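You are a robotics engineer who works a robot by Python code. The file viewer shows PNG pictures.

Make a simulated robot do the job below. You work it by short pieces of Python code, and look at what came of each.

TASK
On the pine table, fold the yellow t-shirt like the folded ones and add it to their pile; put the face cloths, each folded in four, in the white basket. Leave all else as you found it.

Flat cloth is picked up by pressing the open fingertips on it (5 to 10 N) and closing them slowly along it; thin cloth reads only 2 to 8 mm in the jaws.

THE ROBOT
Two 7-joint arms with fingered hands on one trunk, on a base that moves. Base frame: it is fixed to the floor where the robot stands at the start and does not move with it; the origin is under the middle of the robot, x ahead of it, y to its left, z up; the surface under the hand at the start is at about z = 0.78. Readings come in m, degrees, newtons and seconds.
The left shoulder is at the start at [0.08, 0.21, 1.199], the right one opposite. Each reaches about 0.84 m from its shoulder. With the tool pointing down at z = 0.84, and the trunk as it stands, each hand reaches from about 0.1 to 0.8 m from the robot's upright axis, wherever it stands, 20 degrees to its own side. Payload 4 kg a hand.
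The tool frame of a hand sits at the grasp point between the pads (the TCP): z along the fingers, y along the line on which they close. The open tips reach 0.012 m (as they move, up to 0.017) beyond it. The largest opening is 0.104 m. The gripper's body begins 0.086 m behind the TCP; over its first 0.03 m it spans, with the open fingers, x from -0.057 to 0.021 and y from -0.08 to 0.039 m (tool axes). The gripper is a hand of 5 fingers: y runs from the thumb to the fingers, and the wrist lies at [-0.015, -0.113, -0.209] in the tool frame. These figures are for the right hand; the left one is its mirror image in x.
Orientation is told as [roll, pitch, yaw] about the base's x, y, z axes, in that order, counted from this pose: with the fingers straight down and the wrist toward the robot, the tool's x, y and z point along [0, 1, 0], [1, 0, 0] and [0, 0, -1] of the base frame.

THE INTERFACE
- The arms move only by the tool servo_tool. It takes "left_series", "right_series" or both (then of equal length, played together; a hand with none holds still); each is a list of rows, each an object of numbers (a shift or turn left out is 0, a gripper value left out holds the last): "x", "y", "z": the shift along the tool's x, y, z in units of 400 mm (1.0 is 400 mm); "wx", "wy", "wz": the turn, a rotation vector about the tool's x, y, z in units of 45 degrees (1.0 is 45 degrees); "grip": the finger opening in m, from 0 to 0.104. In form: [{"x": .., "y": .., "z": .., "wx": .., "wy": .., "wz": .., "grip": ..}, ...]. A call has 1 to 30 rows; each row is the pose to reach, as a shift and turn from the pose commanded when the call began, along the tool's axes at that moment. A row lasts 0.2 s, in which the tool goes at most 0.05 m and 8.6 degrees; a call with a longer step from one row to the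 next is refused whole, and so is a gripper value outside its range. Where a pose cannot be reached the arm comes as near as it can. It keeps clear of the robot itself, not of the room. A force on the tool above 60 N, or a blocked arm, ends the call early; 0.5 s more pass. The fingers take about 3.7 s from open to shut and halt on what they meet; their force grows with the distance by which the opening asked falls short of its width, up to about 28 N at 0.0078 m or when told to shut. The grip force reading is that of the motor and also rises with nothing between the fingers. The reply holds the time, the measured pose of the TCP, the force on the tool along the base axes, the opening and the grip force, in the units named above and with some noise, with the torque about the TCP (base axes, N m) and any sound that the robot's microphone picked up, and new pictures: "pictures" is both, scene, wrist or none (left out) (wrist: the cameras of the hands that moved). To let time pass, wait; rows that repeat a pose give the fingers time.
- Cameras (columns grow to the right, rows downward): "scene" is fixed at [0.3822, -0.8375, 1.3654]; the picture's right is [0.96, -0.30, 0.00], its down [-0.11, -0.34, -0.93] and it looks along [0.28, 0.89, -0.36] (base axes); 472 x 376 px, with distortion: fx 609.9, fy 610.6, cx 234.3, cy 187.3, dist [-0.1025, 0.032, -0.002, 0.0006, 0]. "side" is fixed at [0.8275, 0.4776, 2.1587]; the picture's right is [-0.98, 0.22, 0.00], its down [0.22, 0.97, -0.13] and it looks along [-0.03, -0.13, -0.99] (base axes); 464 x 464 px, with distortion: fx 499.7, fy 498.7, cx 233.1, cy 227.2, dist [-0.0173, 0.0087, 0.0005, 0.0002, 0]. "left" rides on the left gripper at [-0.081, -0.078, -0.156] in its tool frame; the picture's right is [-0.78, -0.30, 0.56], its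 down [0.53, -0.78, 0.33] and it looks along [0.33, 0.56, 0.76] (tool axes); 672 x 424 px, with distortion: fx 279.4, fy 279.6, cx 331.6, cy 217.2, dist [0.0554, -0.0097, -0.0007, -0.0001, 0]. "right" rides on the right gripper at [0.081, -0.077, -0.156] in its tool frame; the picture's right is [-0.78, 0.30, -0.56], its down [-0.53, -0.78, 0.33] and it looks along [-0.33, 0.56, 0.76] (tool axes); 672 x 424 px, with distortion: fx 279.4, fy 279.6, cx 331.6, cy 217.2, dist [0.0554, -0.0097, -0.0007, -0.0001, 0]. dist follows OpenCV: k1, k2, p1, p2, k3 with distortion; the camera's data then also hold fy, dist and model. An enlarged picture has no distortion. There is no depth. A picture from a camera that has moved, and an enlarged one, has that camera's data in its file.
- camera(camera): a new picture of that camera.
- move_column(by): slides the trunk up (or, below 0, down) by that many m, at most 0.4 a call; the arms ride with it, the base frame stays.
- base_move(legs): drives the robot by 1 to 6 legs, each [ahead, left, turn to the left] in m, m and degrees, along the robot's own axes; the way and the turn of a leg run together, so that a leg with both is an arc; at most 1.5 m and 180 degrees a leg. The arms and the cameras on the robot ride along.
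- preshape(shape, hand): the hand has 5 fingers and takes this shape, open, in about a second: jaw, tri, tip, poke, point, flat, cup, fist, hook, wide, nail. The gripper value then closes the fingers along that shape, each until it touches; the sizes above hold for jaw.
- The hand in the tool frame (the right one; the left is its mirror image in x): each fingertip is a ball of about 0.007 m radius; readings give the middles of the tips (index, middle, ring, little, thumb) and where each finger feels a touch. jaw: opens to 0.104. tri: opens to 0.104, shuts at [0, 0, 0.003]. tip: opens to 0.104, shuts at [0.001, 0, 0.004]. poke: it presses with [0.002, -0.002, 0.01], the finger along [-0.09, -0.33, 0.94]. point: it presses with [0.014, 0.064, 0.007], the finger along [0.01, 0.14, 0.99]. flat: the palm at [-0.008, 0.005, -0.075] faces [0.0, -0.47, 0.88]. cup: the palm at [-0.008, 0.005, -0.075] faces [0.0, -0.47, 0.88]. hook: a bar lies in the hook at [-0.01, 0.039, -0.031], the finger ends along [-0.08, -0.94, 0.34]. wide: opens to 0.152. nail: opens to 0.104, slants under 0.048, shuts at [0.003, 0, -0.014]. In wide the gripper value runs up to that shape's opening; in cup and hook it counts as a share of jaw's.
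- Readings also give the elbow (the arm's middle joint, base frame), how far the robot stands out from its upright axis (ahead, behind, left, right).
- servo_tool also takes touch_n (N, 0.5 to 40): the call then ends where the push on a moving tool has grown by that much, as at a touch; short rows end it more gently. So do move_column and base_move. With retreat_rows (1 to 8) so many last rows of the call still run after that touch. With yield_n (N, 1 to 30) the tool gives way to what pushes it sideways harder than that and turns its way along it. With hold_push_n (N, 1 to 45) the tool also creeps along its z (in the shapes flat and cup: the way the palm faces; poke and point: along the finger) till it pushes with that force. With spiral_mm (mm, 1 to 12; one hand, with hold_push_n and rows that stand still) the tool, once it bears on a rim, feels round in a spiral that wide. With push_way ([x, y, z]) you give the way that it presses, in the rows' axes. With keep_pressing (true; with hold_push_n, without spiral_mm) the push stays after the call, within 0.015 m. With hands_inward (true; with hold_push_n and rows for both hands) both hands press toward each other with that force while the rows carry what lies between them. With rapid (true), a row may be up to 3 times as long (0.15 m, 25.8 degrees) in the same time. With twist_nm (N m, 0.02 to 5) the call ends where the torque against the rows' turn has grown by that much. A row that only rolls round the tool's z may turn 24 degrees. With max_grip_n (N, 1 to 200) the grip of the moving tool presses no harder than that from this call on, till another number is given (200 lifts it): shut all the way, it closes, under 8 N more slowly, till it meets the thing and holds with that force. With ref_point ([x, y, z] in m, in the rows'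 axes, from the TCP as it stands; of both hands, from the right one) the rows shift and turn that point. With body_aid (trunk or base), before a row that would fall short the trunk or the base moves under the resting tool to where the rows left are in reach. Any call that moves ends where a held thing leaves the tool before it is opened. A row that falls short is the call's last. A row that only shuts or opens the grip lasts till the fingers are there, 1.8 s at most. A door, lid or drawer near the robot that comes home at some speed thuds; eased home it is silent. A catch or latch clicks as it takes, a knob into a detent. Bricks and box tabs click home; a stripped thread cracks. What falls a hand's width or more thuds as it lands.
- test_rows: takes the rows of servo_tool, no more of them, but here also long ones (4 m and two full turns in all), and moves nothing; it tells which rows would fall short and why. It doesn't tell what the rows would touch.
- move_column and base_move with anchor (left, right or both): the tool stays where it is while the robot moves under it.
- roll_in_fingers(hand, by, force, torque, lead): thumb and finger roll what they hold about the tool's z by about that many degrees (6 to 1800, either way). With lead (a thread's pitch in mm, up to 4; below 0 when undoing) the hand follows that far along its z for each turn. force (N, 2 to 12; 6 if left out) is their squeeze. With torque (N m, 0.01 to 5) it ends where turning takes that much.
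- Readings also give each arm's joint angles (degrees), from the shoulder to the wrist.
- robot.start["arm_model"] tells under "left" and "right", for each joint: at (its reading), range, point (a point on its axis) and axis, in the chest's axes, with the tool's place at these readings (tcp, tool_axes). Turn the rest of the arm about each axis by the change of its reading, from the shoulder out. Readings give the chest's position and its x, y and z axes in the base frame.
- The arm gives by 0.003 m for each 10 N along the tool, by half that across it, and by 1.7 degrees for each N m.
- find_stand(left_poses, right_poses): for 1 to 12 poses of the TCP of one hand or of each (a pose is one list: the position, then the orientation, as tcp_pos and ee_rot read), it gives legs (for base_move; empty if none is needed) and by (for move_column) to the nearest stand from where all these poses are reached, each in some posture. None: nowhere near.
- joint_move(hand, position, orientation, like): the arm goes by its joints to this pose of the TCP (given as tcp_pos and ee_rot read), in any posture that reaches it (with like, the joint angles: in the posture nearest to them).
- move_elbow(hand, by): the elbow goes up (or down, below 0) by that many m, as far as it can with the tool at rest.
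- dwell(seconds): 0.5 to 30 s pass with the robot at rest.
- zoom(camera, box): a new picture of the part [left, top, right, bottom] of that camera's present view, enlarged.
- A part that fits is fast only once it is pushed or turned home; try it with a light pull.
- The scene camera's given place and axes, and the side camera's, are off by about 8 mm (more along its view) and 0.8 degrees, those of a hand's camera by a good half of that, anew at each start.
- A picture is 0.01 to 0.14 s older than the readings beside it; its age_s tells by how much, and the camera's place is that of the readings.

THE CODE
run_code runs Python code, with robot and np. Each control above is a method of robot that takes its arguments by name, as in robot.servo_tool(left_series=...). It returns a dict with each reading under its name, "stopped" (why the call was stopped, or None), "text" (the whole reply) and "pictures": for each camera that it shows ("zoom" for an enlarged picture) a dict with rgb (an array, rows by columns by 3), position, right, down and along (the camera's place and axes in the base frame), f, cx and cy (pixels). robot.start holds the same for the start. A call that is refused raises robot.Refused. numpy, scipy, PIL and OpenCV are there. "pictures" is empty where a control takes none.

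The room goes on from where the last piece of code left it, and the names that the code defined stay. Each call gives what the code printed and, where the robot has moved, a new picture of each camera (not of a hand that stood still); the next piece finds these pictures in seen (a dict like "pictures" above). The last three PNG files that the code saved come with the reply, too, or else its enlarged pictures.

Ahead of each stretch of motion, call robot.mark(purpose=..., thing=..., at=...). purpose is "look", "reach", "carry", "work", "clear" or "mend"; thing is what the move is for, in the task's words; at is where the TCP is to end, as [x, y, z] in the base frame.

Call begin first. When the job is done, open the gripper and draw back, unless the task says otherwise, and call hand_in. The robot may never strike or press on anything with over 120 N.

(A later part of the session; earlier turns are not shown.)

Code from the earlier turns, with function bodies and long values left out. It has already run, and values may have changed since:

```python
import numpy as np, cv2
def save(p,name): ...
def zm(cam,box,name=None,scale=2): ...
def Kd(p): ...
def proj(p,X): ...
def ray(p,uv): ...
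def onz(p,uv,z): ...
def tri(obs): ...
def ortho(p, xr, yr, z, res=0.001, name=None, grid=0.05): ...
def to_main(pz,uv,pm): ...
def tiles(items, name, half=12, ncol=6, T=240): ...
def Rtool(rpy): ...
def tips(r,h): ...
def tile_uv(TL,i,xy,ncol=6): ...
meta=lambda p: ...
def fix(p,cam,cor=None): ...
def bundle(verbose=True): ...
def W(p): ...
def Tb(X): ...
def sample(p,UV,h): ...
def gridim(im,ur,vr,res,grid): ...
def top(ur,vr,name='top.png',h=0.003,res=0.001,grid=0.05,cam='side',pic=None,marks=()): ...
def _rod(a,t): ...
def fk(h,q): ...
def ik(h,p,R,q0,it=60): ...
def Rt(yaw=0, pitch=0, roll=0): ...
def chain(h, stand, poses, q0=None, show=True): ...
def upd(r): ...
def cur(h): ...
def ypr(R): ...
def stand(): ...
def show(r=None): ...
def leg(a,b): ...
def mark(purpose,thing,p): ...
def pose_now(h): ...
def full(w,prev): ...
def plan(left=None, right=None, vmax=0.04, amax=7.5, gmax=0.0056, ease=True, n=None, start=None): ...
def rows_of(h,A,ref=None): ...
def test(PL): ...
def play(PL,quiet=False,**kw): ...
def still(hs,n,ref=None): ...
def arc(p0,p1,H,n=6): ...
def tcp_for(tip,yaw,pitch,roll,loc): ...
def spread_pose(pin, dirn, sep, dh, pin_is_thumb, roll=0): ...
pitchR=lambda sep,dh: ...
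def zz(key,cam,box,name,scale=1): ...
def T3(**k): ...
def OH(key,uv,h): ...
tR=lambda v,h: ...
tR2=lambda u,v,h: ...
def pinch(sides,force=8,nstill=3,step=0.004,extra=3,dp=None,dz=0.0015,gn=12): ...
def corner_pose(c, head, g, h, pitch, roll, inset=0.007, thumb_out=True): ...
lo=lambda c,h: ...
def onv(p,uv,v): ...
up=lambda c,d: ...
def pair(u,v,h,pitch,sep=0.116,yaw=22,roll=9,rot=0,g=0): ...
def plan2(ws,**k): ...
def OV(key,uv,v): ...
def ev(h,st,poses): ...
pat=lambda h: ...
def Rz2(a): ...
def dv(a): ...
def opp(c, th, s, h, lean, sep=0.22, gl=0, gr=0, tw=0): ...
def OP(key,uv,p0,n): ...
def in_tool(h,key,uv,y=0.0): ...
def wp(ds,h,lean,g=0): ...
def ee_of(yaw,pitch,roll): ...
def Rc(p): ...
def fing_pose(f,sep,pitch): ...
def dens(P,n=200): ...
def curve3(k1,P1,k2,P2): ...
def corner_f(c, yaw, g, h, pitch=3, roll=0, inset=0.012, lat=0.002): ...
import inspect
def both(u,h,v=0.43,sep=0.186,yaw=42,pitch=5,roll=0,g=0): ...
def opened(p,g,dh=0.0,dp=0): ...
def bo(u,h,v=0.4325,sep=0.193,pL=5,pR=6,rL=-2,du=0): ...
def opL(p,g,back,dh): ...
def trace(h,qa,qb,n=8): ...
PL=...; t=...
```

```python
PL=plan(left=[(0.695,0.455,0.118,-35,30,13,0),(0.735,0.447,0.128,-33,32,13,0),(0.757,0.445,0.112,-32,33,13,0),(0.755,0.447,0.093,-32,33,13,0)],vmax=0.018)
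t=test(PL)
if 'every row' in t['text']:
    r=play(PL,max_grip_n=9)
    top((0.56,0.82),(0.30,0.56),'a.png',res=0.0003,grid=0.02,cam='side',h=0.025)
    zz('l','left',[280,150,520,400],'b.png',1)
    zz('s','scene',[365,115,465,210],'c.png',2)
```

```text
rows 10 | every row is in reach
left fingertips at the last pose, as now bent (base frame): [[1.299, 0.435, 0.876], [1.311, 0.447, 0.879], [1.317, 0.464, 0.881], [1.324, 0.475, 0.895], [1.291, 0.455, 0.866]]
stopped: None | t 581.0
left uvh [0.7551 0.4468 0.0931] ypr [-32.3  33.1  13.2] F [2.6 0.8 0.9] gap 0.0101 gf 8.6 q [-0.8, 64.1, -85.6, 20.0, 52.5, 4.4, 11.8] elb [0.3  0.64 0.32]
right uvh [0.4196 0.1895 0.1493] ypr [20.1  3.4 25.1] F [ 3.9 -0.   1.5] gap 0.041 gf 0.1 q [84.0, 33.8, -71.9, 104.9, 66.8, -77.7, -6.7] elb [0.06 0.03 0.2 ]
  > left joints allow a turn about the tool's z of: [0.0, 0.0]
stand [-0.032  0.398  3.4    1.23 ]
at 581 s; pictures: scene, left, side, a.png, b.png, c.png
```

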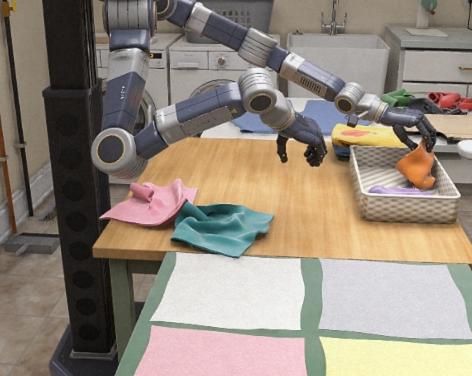

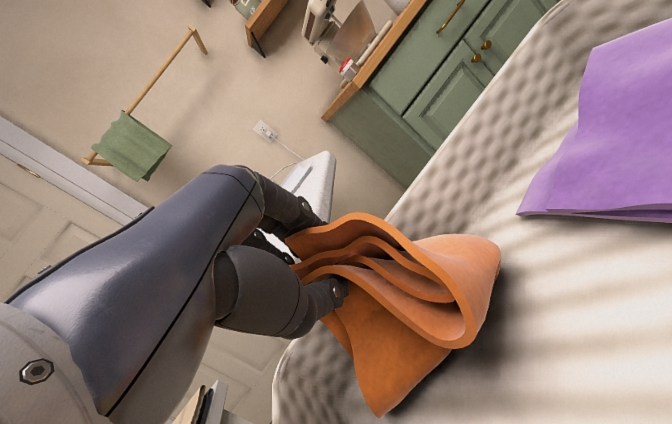

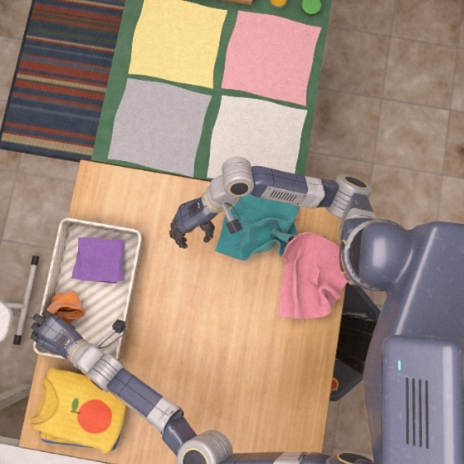

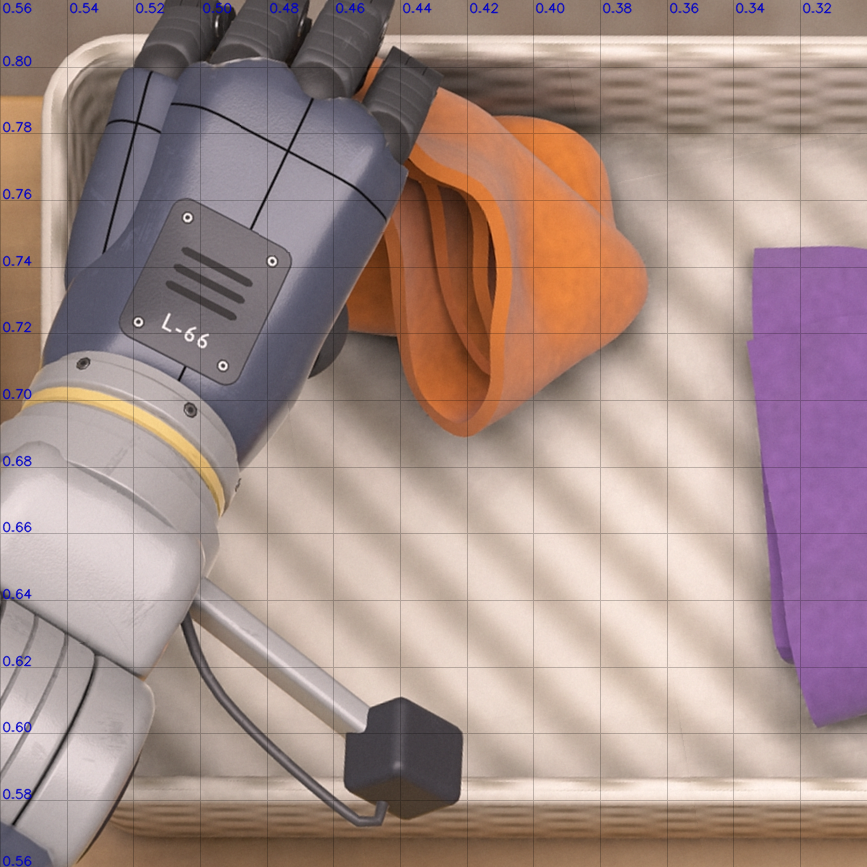

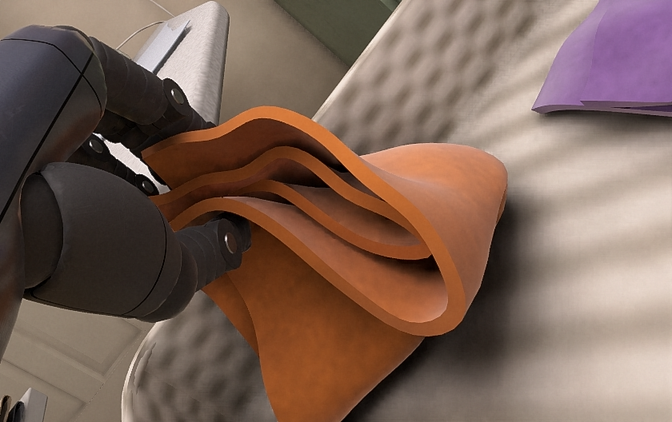

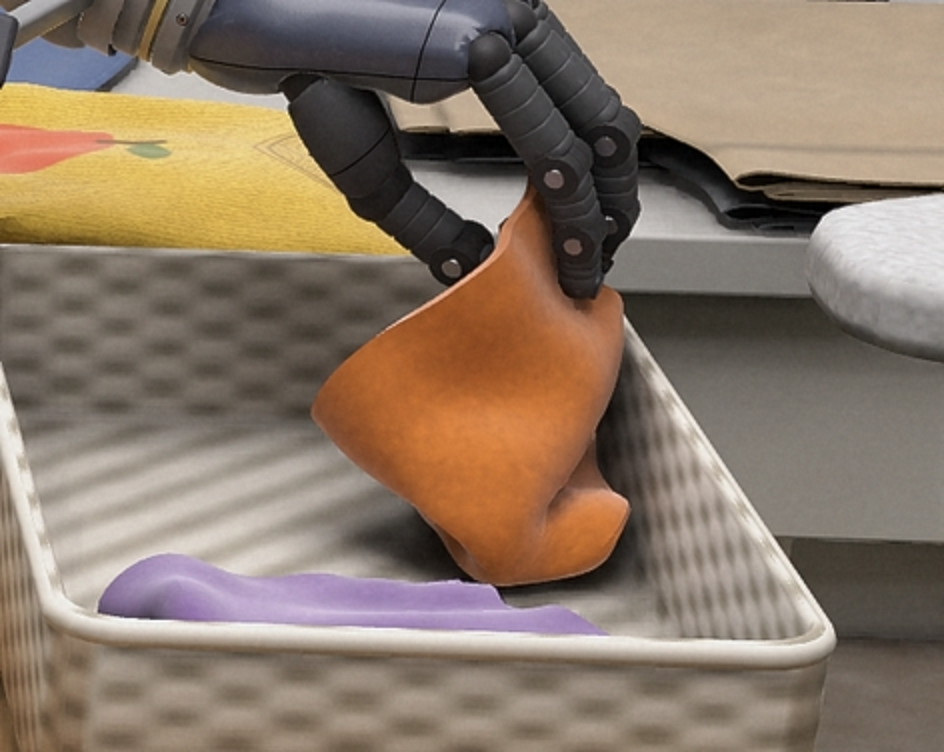

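```python
PL=plan(left=[(0.72,0.455,0.09,-32,32,13,0),(0.685,0.466,0.076,-33,28,12,0),(0.658,0.473,0.06,-34,22,11,0)],vmax=0.016)
t=test(PL)
if 'every row' in t['text']:
    r=play(PL,max_grip_n=9)
    top((0.56,0.82),(0.30,0.56),'a.png',res=0.0003,grid=0.02,cam='side',h=0.025)
    zz('l','left',[280,150,520,400],'b.png',1)
    zz('s','scene',[350,120,450,210],'c.png',2)
```

```text
rows 9 | every row is in reach
left fingertips at the last pose, as now bent (base frame): [[1.219, 0.496, 0.84], [1.232, 0.507, 0.843], [1.239, 0.523, 0.847], [1.248, 0.532, 0.861], [1.21, 0.517, 0.834]]
stopped: None | t 583.2
left uvh [0.6567 0.4734 0.0598] ypr [-33.8  22.   10.9] F [ 1.3  1.2 -1.3] gap 0.0099 gf 8.8 q [15.6, 44.5, -57.2, 54.3, 34.6, -23.7, -9.8] elb [0.22 0.69 0.23]
right uvh [0.4196 0.1895 0.1493] ypr [20.1  3.4 25.1] F [3.8 0.  2. ] gap 0.041 gf 0.0 q [84.0, 33.8, -71.9, 104.8, 66.8, -77.6, -6.7] elb [0.06 0.03 0.2 ]
  > left joints allow a turn about the tool's z of: [0.0, -110.0]
stand [-0.032  0.398  3.4    1.23 ]
at 583 s; pictures: scene, left, side, a.png, b.png, c.png
```

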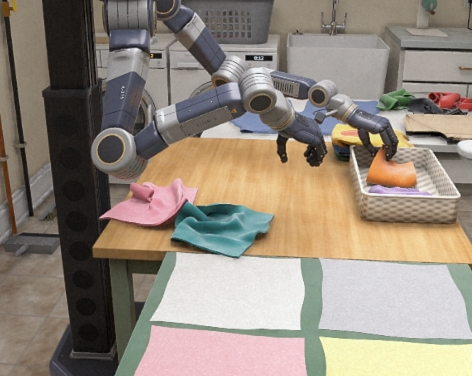

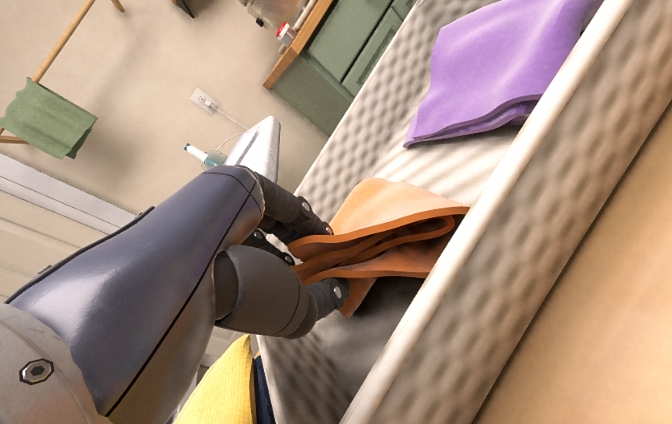

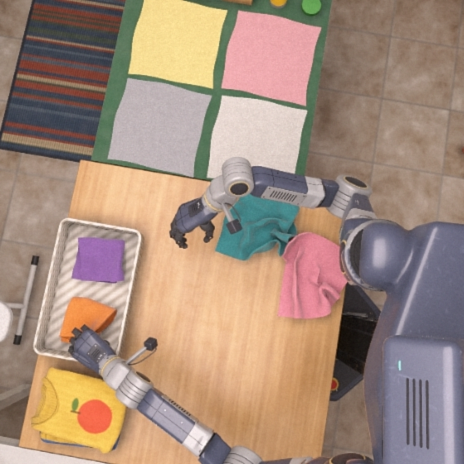

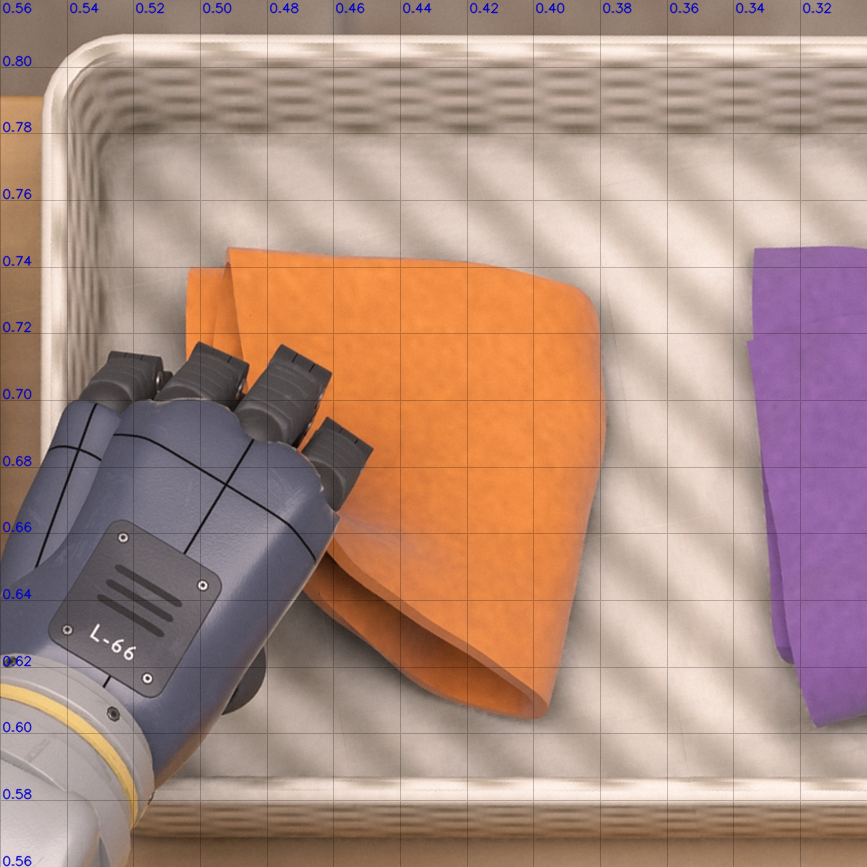

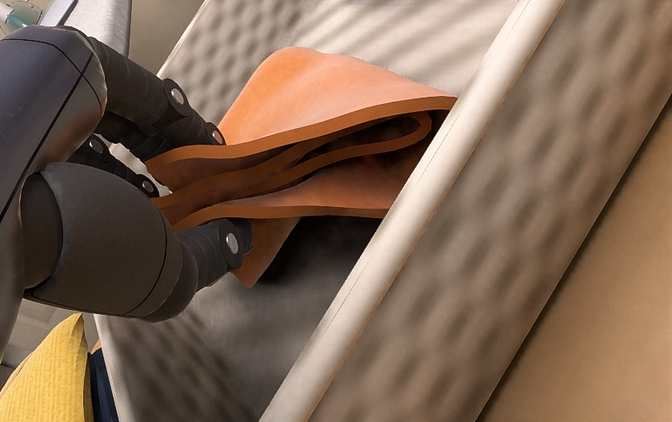

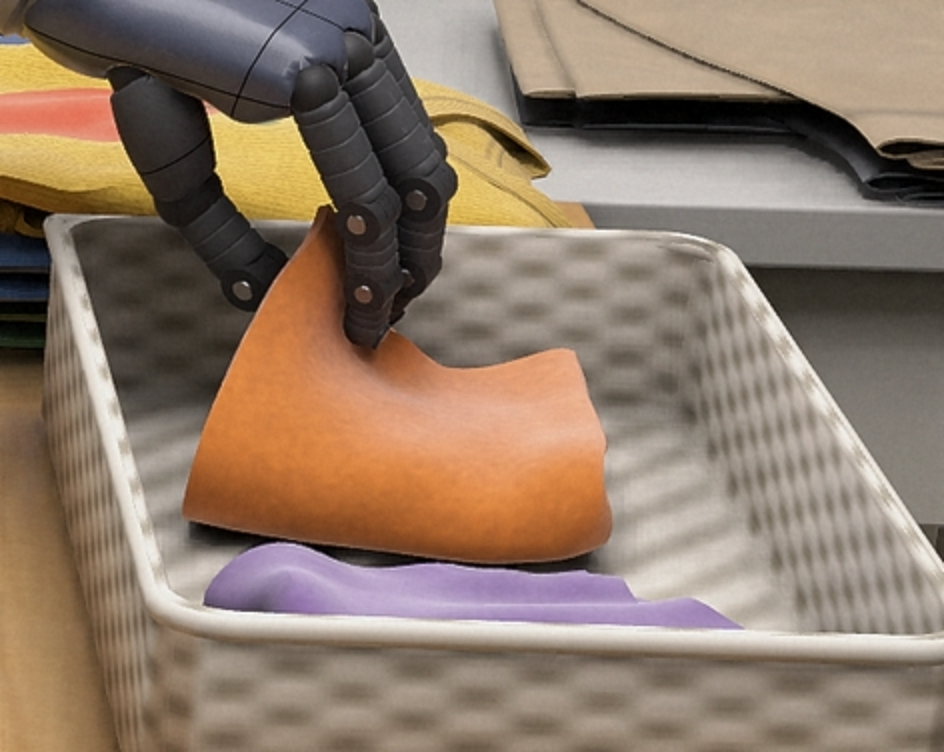

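```python
mark('clear','orange face cloth',(0.52,0.56,0.17))
p=pose_now('left'); A=[]
for g,back,h,pt in [(0,0.003,0.053,18),(0.012,0.005,0.051,16),(0.0175,0.007,0.052,14),(0.023,0.010,0.055,12),(0.0285,0.014,0.060,11),(0.034,0.018,0.068,10),(0.036,0.023,0.082,10),(0.036,0.032,0.104,10)]:
    q=p.copy(); q[:2]-=dv(-38)*back; q[2]=h; q[4]=pt; q[6]=g; A.append(q)
A=np.array(A)
B=plan(left=[(0.59,0.52,0.15,-38,8,5,0.036),(0.47,0.56,0.17,-48,5,-3,0.034)],start={'left':A[-1]},vmax=0.035)
PL={'left':np.vstack([A,B['left']])}
t=test(PL)
if 'every row' in t['text']:
    r=play(PL)
    top((0.56,0.82),(0.17,0.56),'a.png',res=0.0004,grid=0.02,cam='side',h=0.025)
    zz('r','right',[250,50,450,200],'b.png',1)
    zz('s','scene',[350,135,450,210],'c.png',2)
```

```text
rows 16 | every row is in reach
left fingertips at the last pose, as now bent (base frame): [[1.075, 0.648, 0.947], [1.091, 0.654, 0.946], [1.104, 0.666, 0.948], [1.119, 0.67, 0.96], [1.072, 0.672, 0.947]]
stopped: None | t 587.4
left uvh [0.472  0.5611 0.1694] ypr [-47.9   5.1  -3.1] F [0.9 0.7 0.4] gap 0.0347 gf 0.1 q [46.2, 44.6, -57.8, 93.6, 62.6, -78.1, -25.6] elb [0.15 0.77 0.23]
right uvh [0.4196 0.1899 0.1494] ypr [20.1  3.4 25.1] F [3.7 0.1 1.8] gap 0.041 gf 0.0 q [83.9, 33.9, -71.8, 104.8, 66.8, -77.6, -6.7] elb [0.07 0.03 0.2 ]
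  > left joints allow a turn about the tool's z of: [150.0, -100.0]
stand [-0.032  0.398  3.4    1.23 ]
at 587 s; pictures: scene, left, side, a.png, b.png, c.png
```

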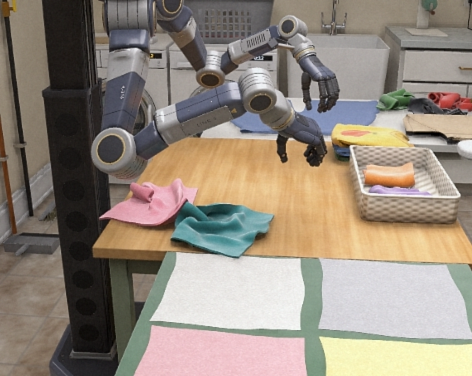

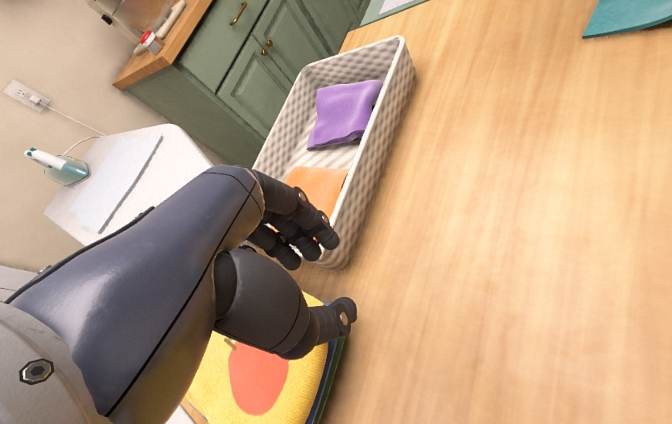

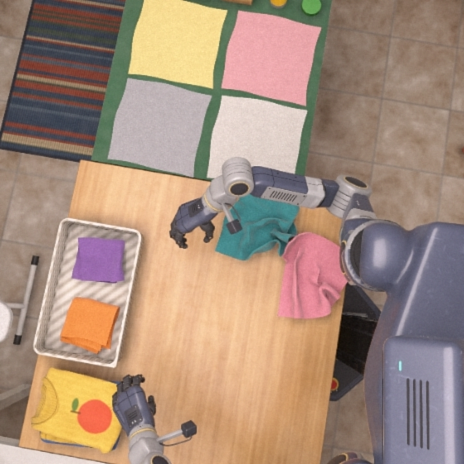

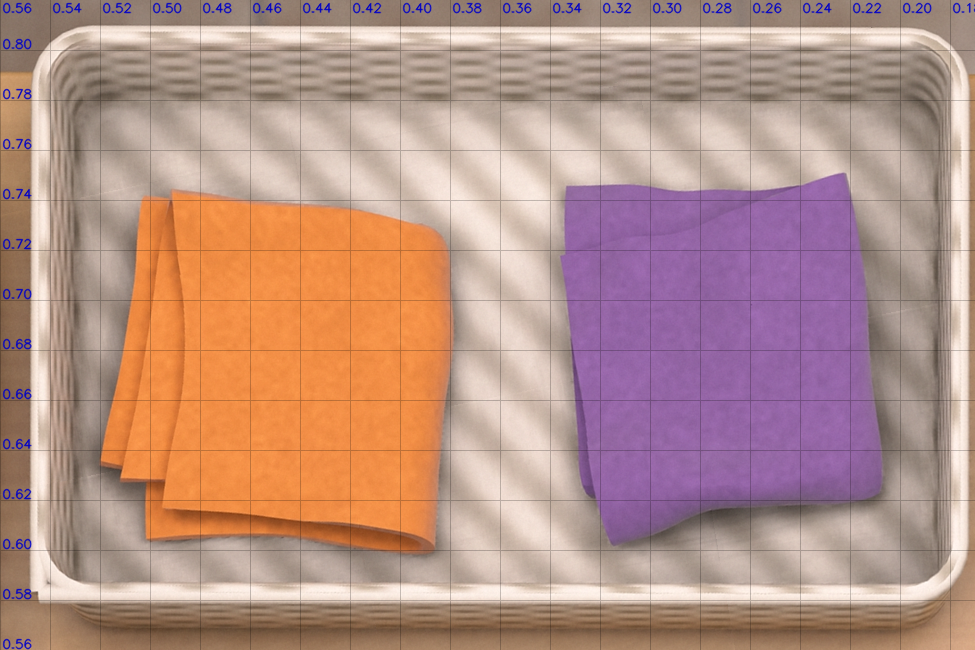

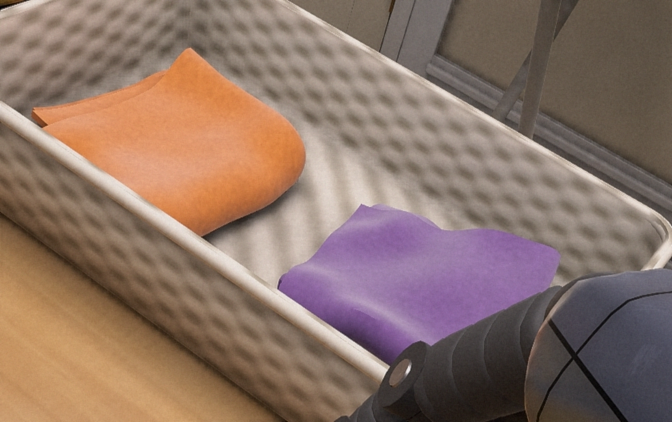

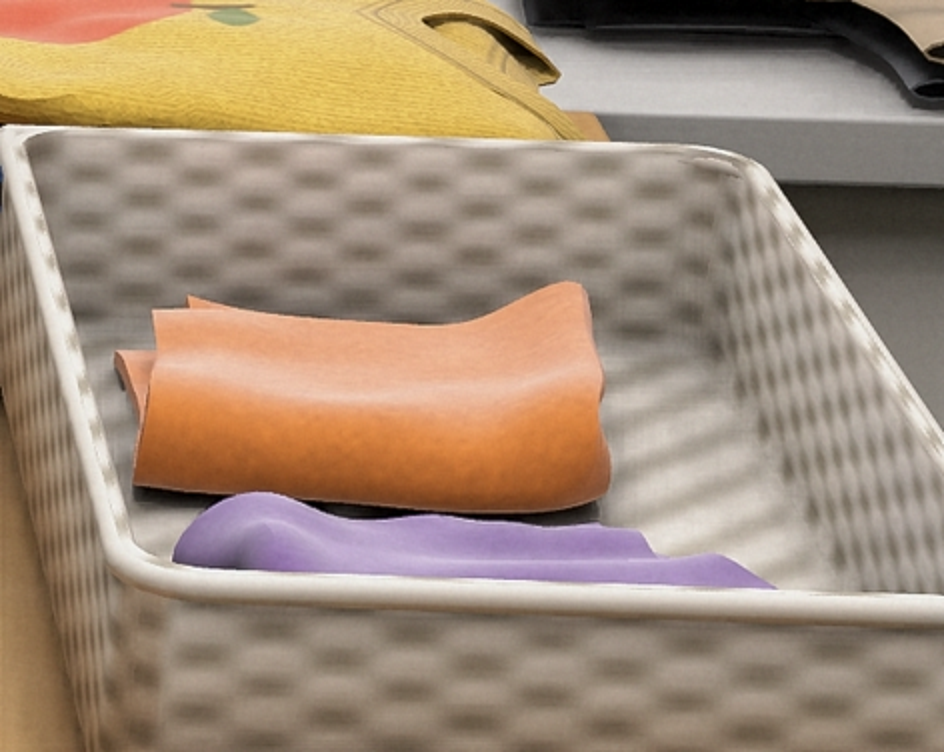

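```python
top((-0.07,0.42),(-0.08,0.40),'a.png',res=0.0005,grid=0.02,cam='side',h=0.008)
zz('s','scene',[90,165,285,270],'b.png',2)
```

```text
at 587 s; pictures: a.png, b.png
```

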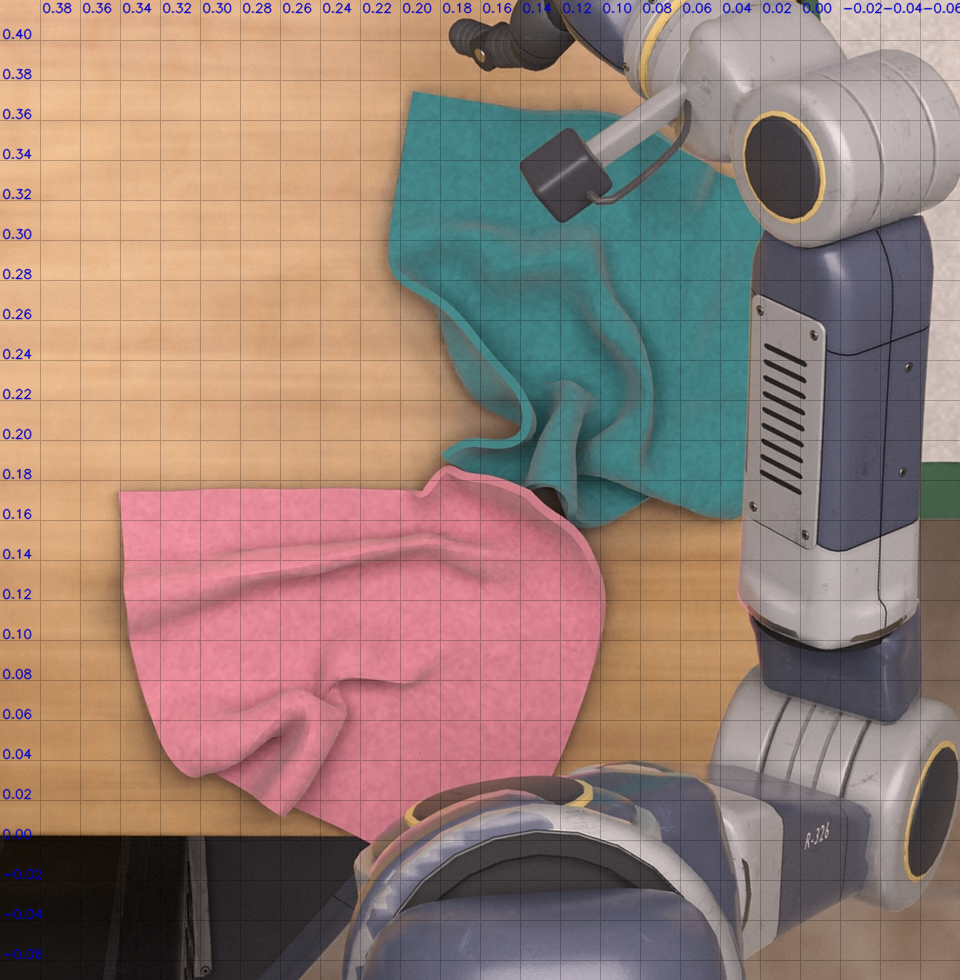

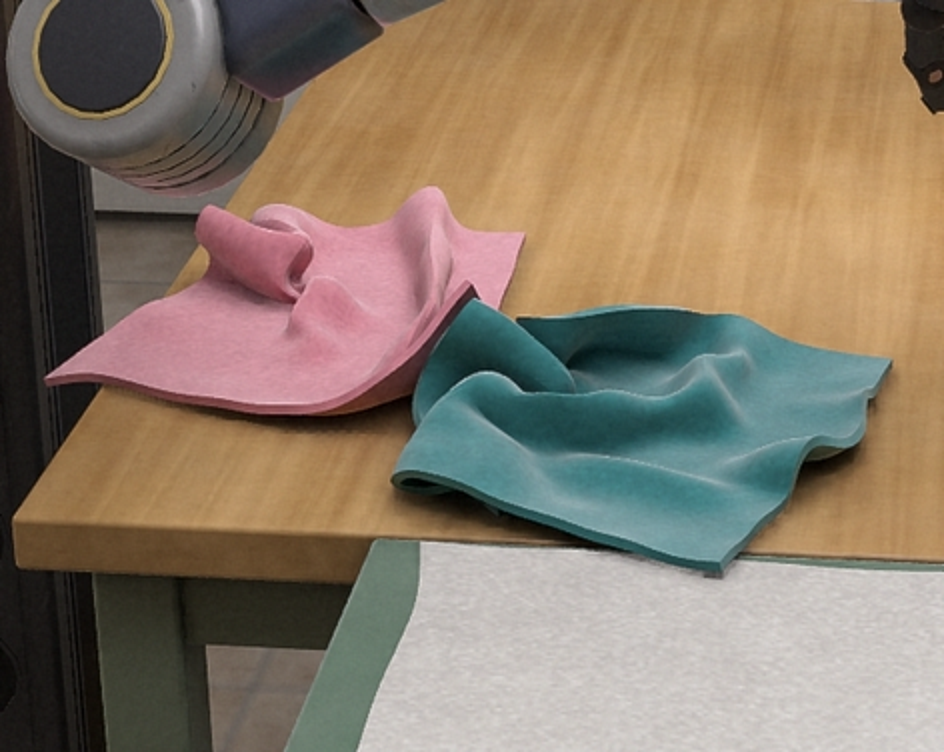

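```python
cL=(0.3735,0.1935)
d=dv(-132); pL=np.array(cL)+dv(-142)*0.012+dv(-124)*(0.033+0.0145)/2
pL=(pL[0],pL[1],0.03,-124,3,-3,0.033); print(np.round(pL,3))
PL=plan2([((0.42,0.40,0.15,-85,4,-5,0.033),(0.39,0.09,0.16,60,3,12,0.036)),
          ((pL[0]+0.005,pL[1]+0.04,0.085,-118,3,-3,0.033),(0.35,-0.02,0.15,100,3,3,0.033)),
          (pL,(0.34,-0.03,0.14,108,3,3,0.033))])
t=test(PL)
```

```text
[ 3.51e-01  1.66e-01  3.00e-02 -1.24e+02  3.00e+00 -3.00e+00  3.30e-02]
rows 15 | every row is in reach
left fingertips at the last pose, as now bent (base frame): [[0.789, 0.338, 0.808], [0.798, 0.323, 0.807], [0.807, 0.31, 0.81], [0.814, 0.295, 0.821], [0.833, 0.36, 0.806]]
right fingertips at the last pose, as now bent (base frame): [[0.725, 0.195, 0.918], [0.742, 0.194, 0.917], [0.759, 0.193, 0.919], [0.774, 0.193, 0.931], [0.727, 0.14, 0.916]]
at 587 s; pictures: scene, side
```

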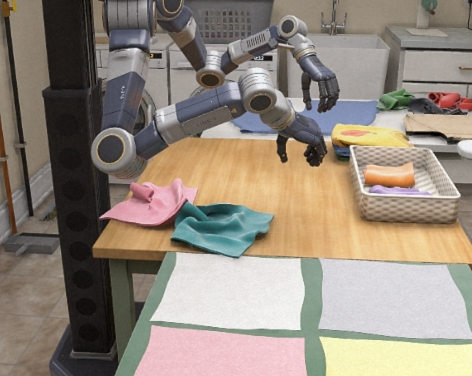

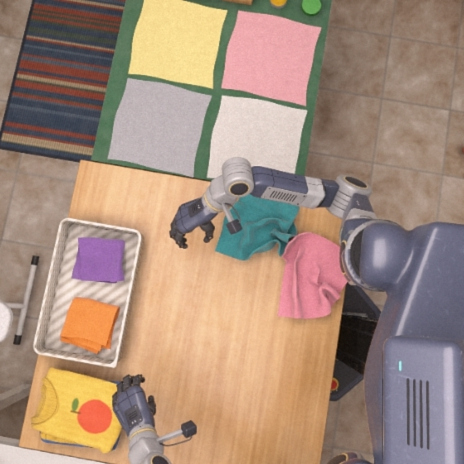

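```python
mark('reach','teal face cloth',(0.351,0.166,0.0165))
r=play(PL)
print(np.array([Tb(x) for x in tips(r,'left')]).round(4))
zz('l','left',[222,140,462,360],'a.png',1)
zz('s','scene',[190,160,310,270],'c.png',2)
```

```text
stopped: None | t 591.5
left uvh [0.3492 0.1657 0.0304] ypr [-124.1    3.1   -3.1] F [ 0.4  1.1 -0.4] gap 0.0347 gf 0.1 q [-33.7, 61.3, -57.4, 23.5, 91.6, -70.6, -85.2] elb [0.26 0.49 0.3 ]
right uvh [ 0.3404 -0.0303  0.1401] ypr [107.9   3.1   3.3] F [ 1.1 -0.9  2.7] gap 0.0344 gf 0.0 q [79.9, 73.9, -88.1, 64.1, 108.6, -106.7, -115.5] elb [ 0.1  -0.09  0.37]
  > left joints allow a turn about the tool's z of: [10.0, -170.0]
  > right joints allow a turn about the tool's z of: [70.0, -70.0]
stand [-0.032  0.398  3.4    1.23 ]
[[0.3307 0.1493 0.0273]
 [0.345  0.1395 0.0274]
 [0.3584 0.1299 0.0304]
 [0.3709 0.1191 0.0422]
 [0.3632 0.1866 0.0263]]
at 592 s; pictures: scene, right, left, side, a.png, c.png
```

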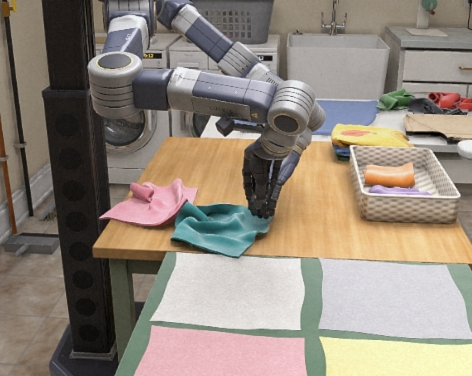

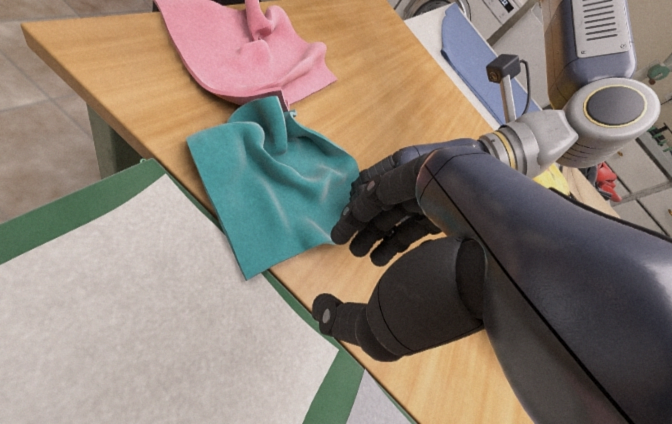

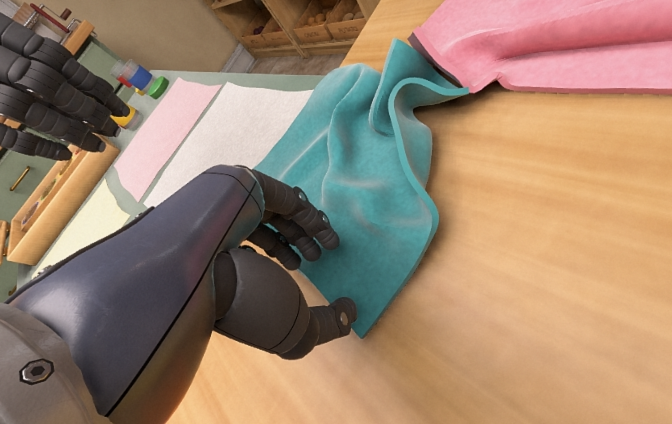

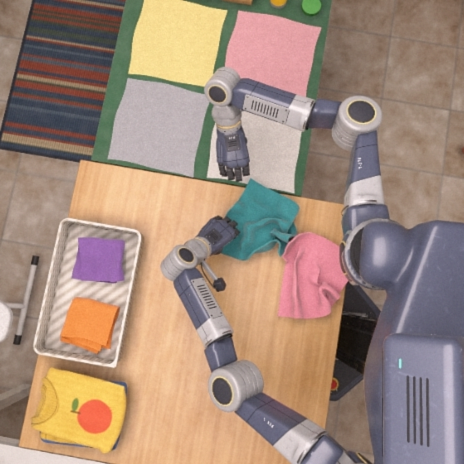

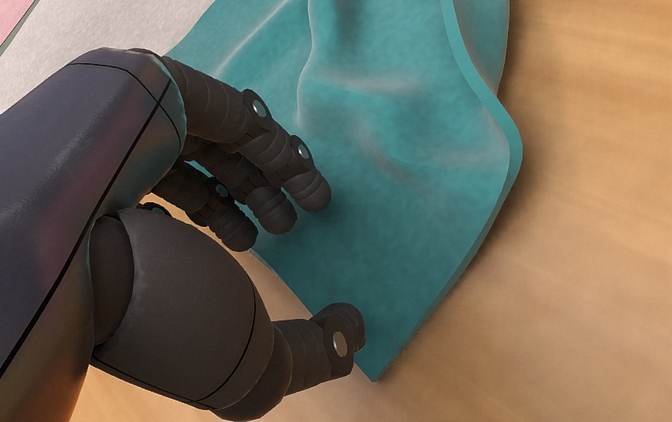

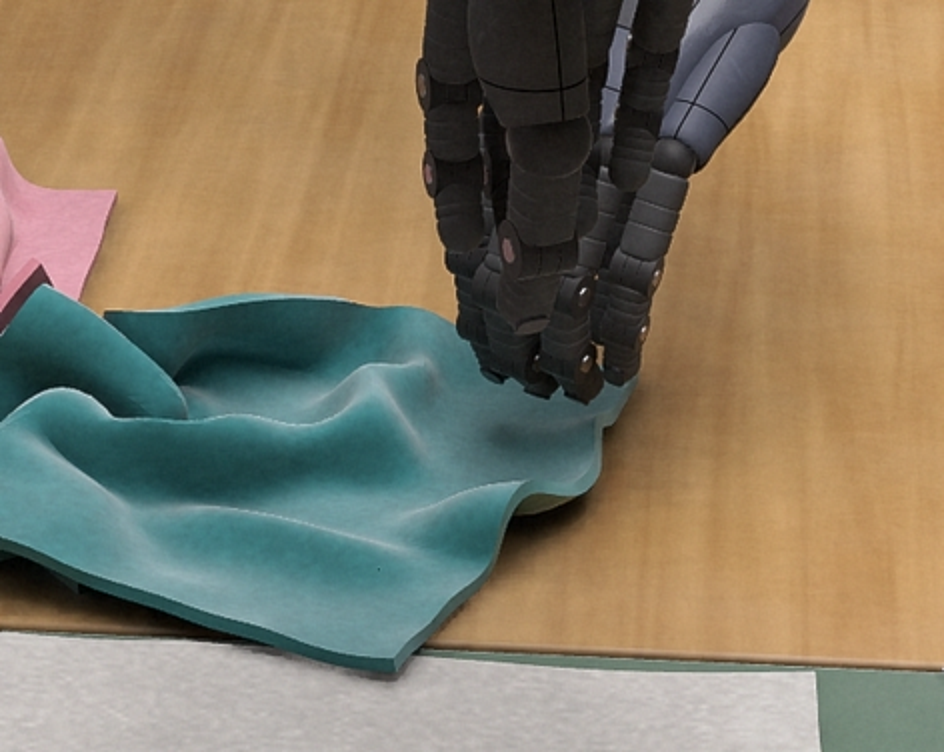

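```python
L=pose_now('left'); L[:3]=(0.3502,0.1645,0.0166)
r=play(plan(left=[tuple(L)],n=2,ease=False),quiet=True)
r=pinch({'left':1},force=8,dp={'left':2})
zz('l','left',[222,140,442,340],'a.png',1)
if r['left_finger_gap']>0.005 and not r['stopped']:
    mark('carry','teal face cloth',(0.40,0.27,0.035))
    p=pose_now('left')
    PL=plan(left=[(p[0]+0.004,p[1]+0.006,0.032,-124,4,-3,0),(0.40,0.275,0.036,-122,4,-3,0)],vmax=0.025)
    t=test(PL)
    if 'every row' in t['text']:
        r=play(PL,max_grip_n=12)
        top((0.10,0.48),(-0.06,0.36),'b.png',res=0.0005,grid=0.02,cam='right',h=0.005)
        zz('s','scene',[170,160,310,270],'c.png',2)
```

```text
stopped: None | t 595.7
left uvh [0.3424 0.1518 0.0127] ypr [-124.3    5.1   -2.9] F [1.  1.2 8.3] gap 0.0109 gf 11.9 q [-39.2, 62.0, -53.7, 13.7, 94.1, -69.0, -92.2] elb [0.25 0.47 0.3 ]
right uvh [ 0.3402 -0.0302  0.1403] ypr [108.1   3.1   3.3] F [ 0.8 -0.8  2.4] gap 0.0344 gf 0.1 q [79.7, 73.9, -88.1, 64.0, 108.5, -106.8, -115.6] elb [ 0.11 -0.09  0.37]
  > left_mean force: [1.21, 1.71, 8.44]
  > right_mean force: [0.33, -1.04, 2.33]
  > left joints allow a turn about the tool's z of: [0.0, -160.0]
stand [-0.032  0.398  3.4    1.23 ]
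rows 9 | every row is in reach
left fingertips at the last pose, as now bent (base frame): [[0.888, 0.428, 0.811], [0.899, 0.414, 0.811], [0.91, 0.403, 0.812], [0.919, 0.388, 0.823], [0.904, 0.434, 0.813]]
stopped: None | t 598.0
left uvh [0.3988 0.2764 0.0332] ypr [-122.2    4.1   -3.2] F [-0.5  0.6 -0.2] gap 0.005 gf 12.2 q [-13.6, 56.0, -58.4, 37.6, 87.9, -78.1, -87.5] elb [0.28 0.58 0.27]
right uvh [ 0.3404 -0.0305  0.14  ] ypr [108.1   3.1   3.3] F [ 1.2 -0.   2.3] gap 0.0344 gf 0.1 q [79.8, 73.9, -88.1, 63.9, 108.5, -106.8, -115.7] elb [ 0.11 -0.09  0.37]
  > left joints allow a turn about the tool's z of: [20.0, -200.0]
stand [-0.032  0.398  3.4    1.23 ]
at 598 s; pictures: scene, left, side, a.png, b.png, c.png
```

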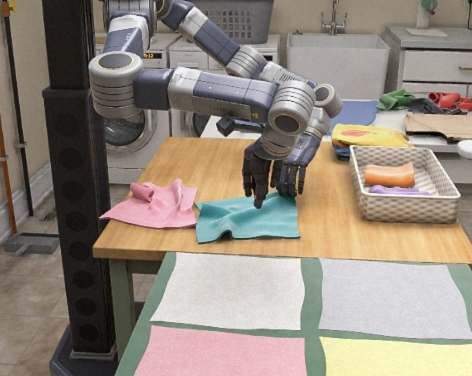

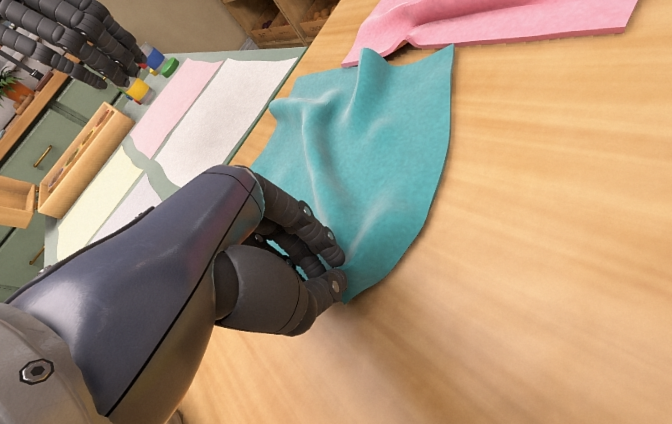

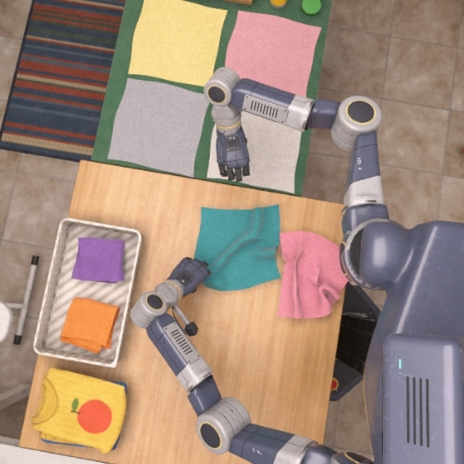

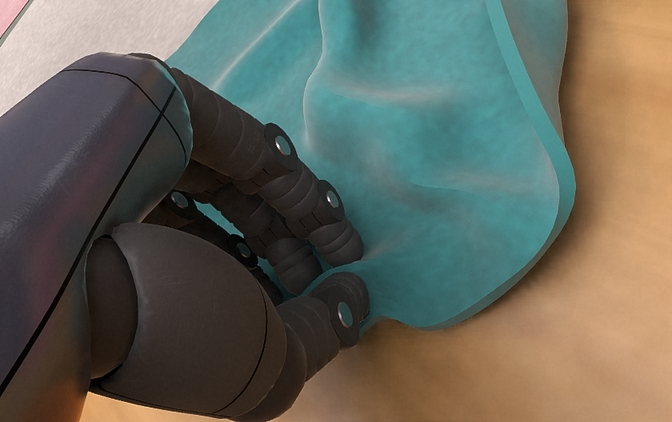

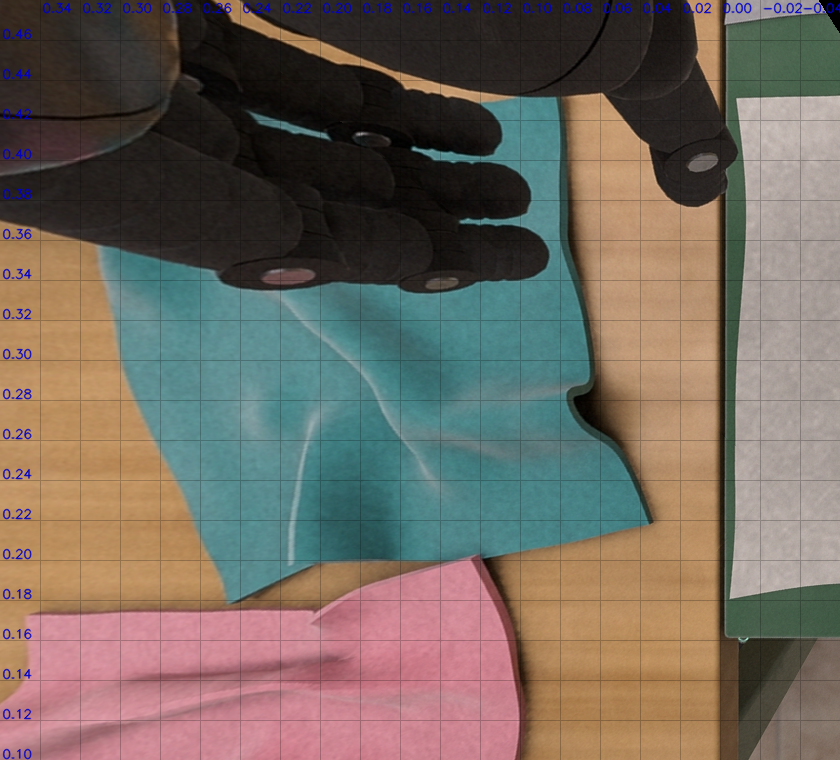

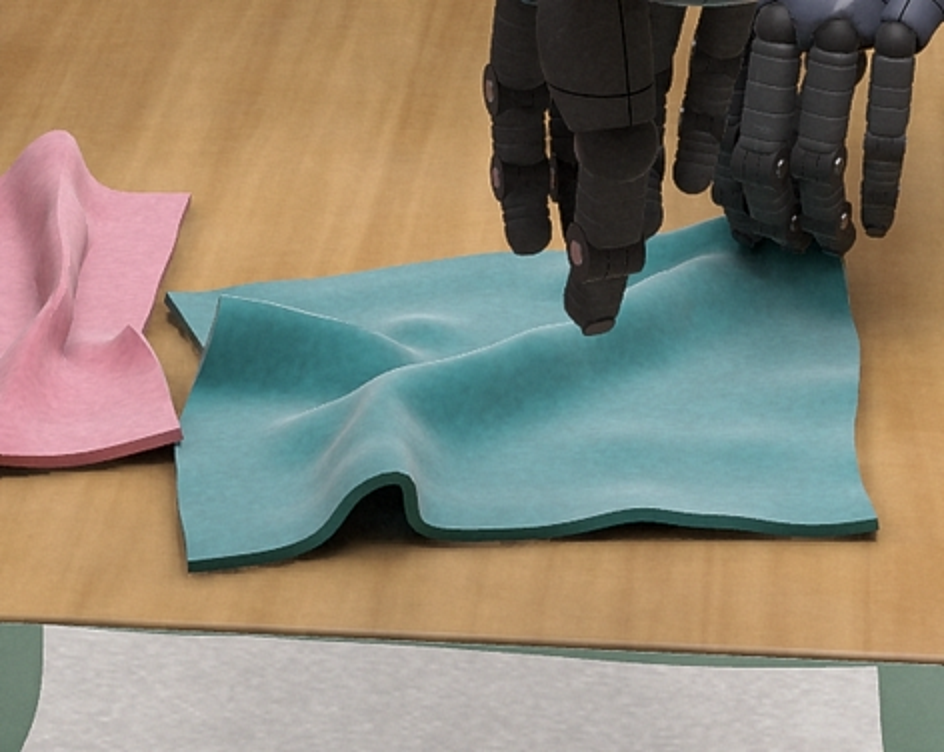

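```python
zz('t','side',[185,195,235,245],'a.png',1)
c1=OH('s',(877,521),0.0045); print(c1)
cR=np.array([0.431,0.082]); g=0.036
pR=cR+dv(136)*0.012+dv(125)*(g+0.0145)/2; print(pR)
mark('reach','teal face cloth',(pR[0],pR[1],0.0165))
PL=plan(right=[(pR[0]-0.005,pR[1]-0.02,0.07,121,3,3,g),(pR[0],pR[1],0.028,125,3,3,g)])
t=test(PL)
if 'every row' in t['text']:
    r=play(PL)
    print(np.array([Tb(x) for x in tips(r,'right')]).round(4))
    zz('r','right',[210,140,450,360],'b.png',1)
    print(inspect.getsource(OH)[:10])
```

```text
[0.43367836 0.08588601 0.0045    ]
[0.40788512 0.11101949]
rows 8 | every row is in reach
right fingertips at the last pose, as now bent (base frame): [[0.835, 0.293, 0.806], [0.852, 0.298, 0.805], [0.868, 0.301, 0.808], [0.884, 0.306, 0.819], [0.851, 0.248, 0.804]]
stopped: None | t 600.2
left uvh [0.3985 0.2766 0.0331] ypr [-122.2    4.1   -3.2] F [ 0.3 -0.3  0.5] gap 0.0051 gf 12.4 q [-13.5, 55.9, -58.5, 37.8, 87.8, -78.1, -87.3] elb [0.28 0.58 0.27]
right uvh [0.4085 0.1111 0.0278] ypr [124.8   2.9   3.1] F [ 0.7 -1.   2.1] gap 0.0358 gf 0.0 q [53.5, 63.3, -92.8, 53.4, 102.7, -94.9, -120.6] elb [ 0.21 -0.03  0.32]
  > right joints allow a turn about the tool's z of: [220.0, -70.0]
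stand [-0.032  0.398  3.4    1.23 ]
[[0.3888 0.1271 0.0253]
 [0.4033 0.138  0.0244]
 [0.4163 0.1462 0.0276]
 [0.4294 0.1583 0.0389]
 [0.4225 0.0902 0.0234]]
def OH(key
at 600 s; pictures: scene, right, side, a.png, b.png
```

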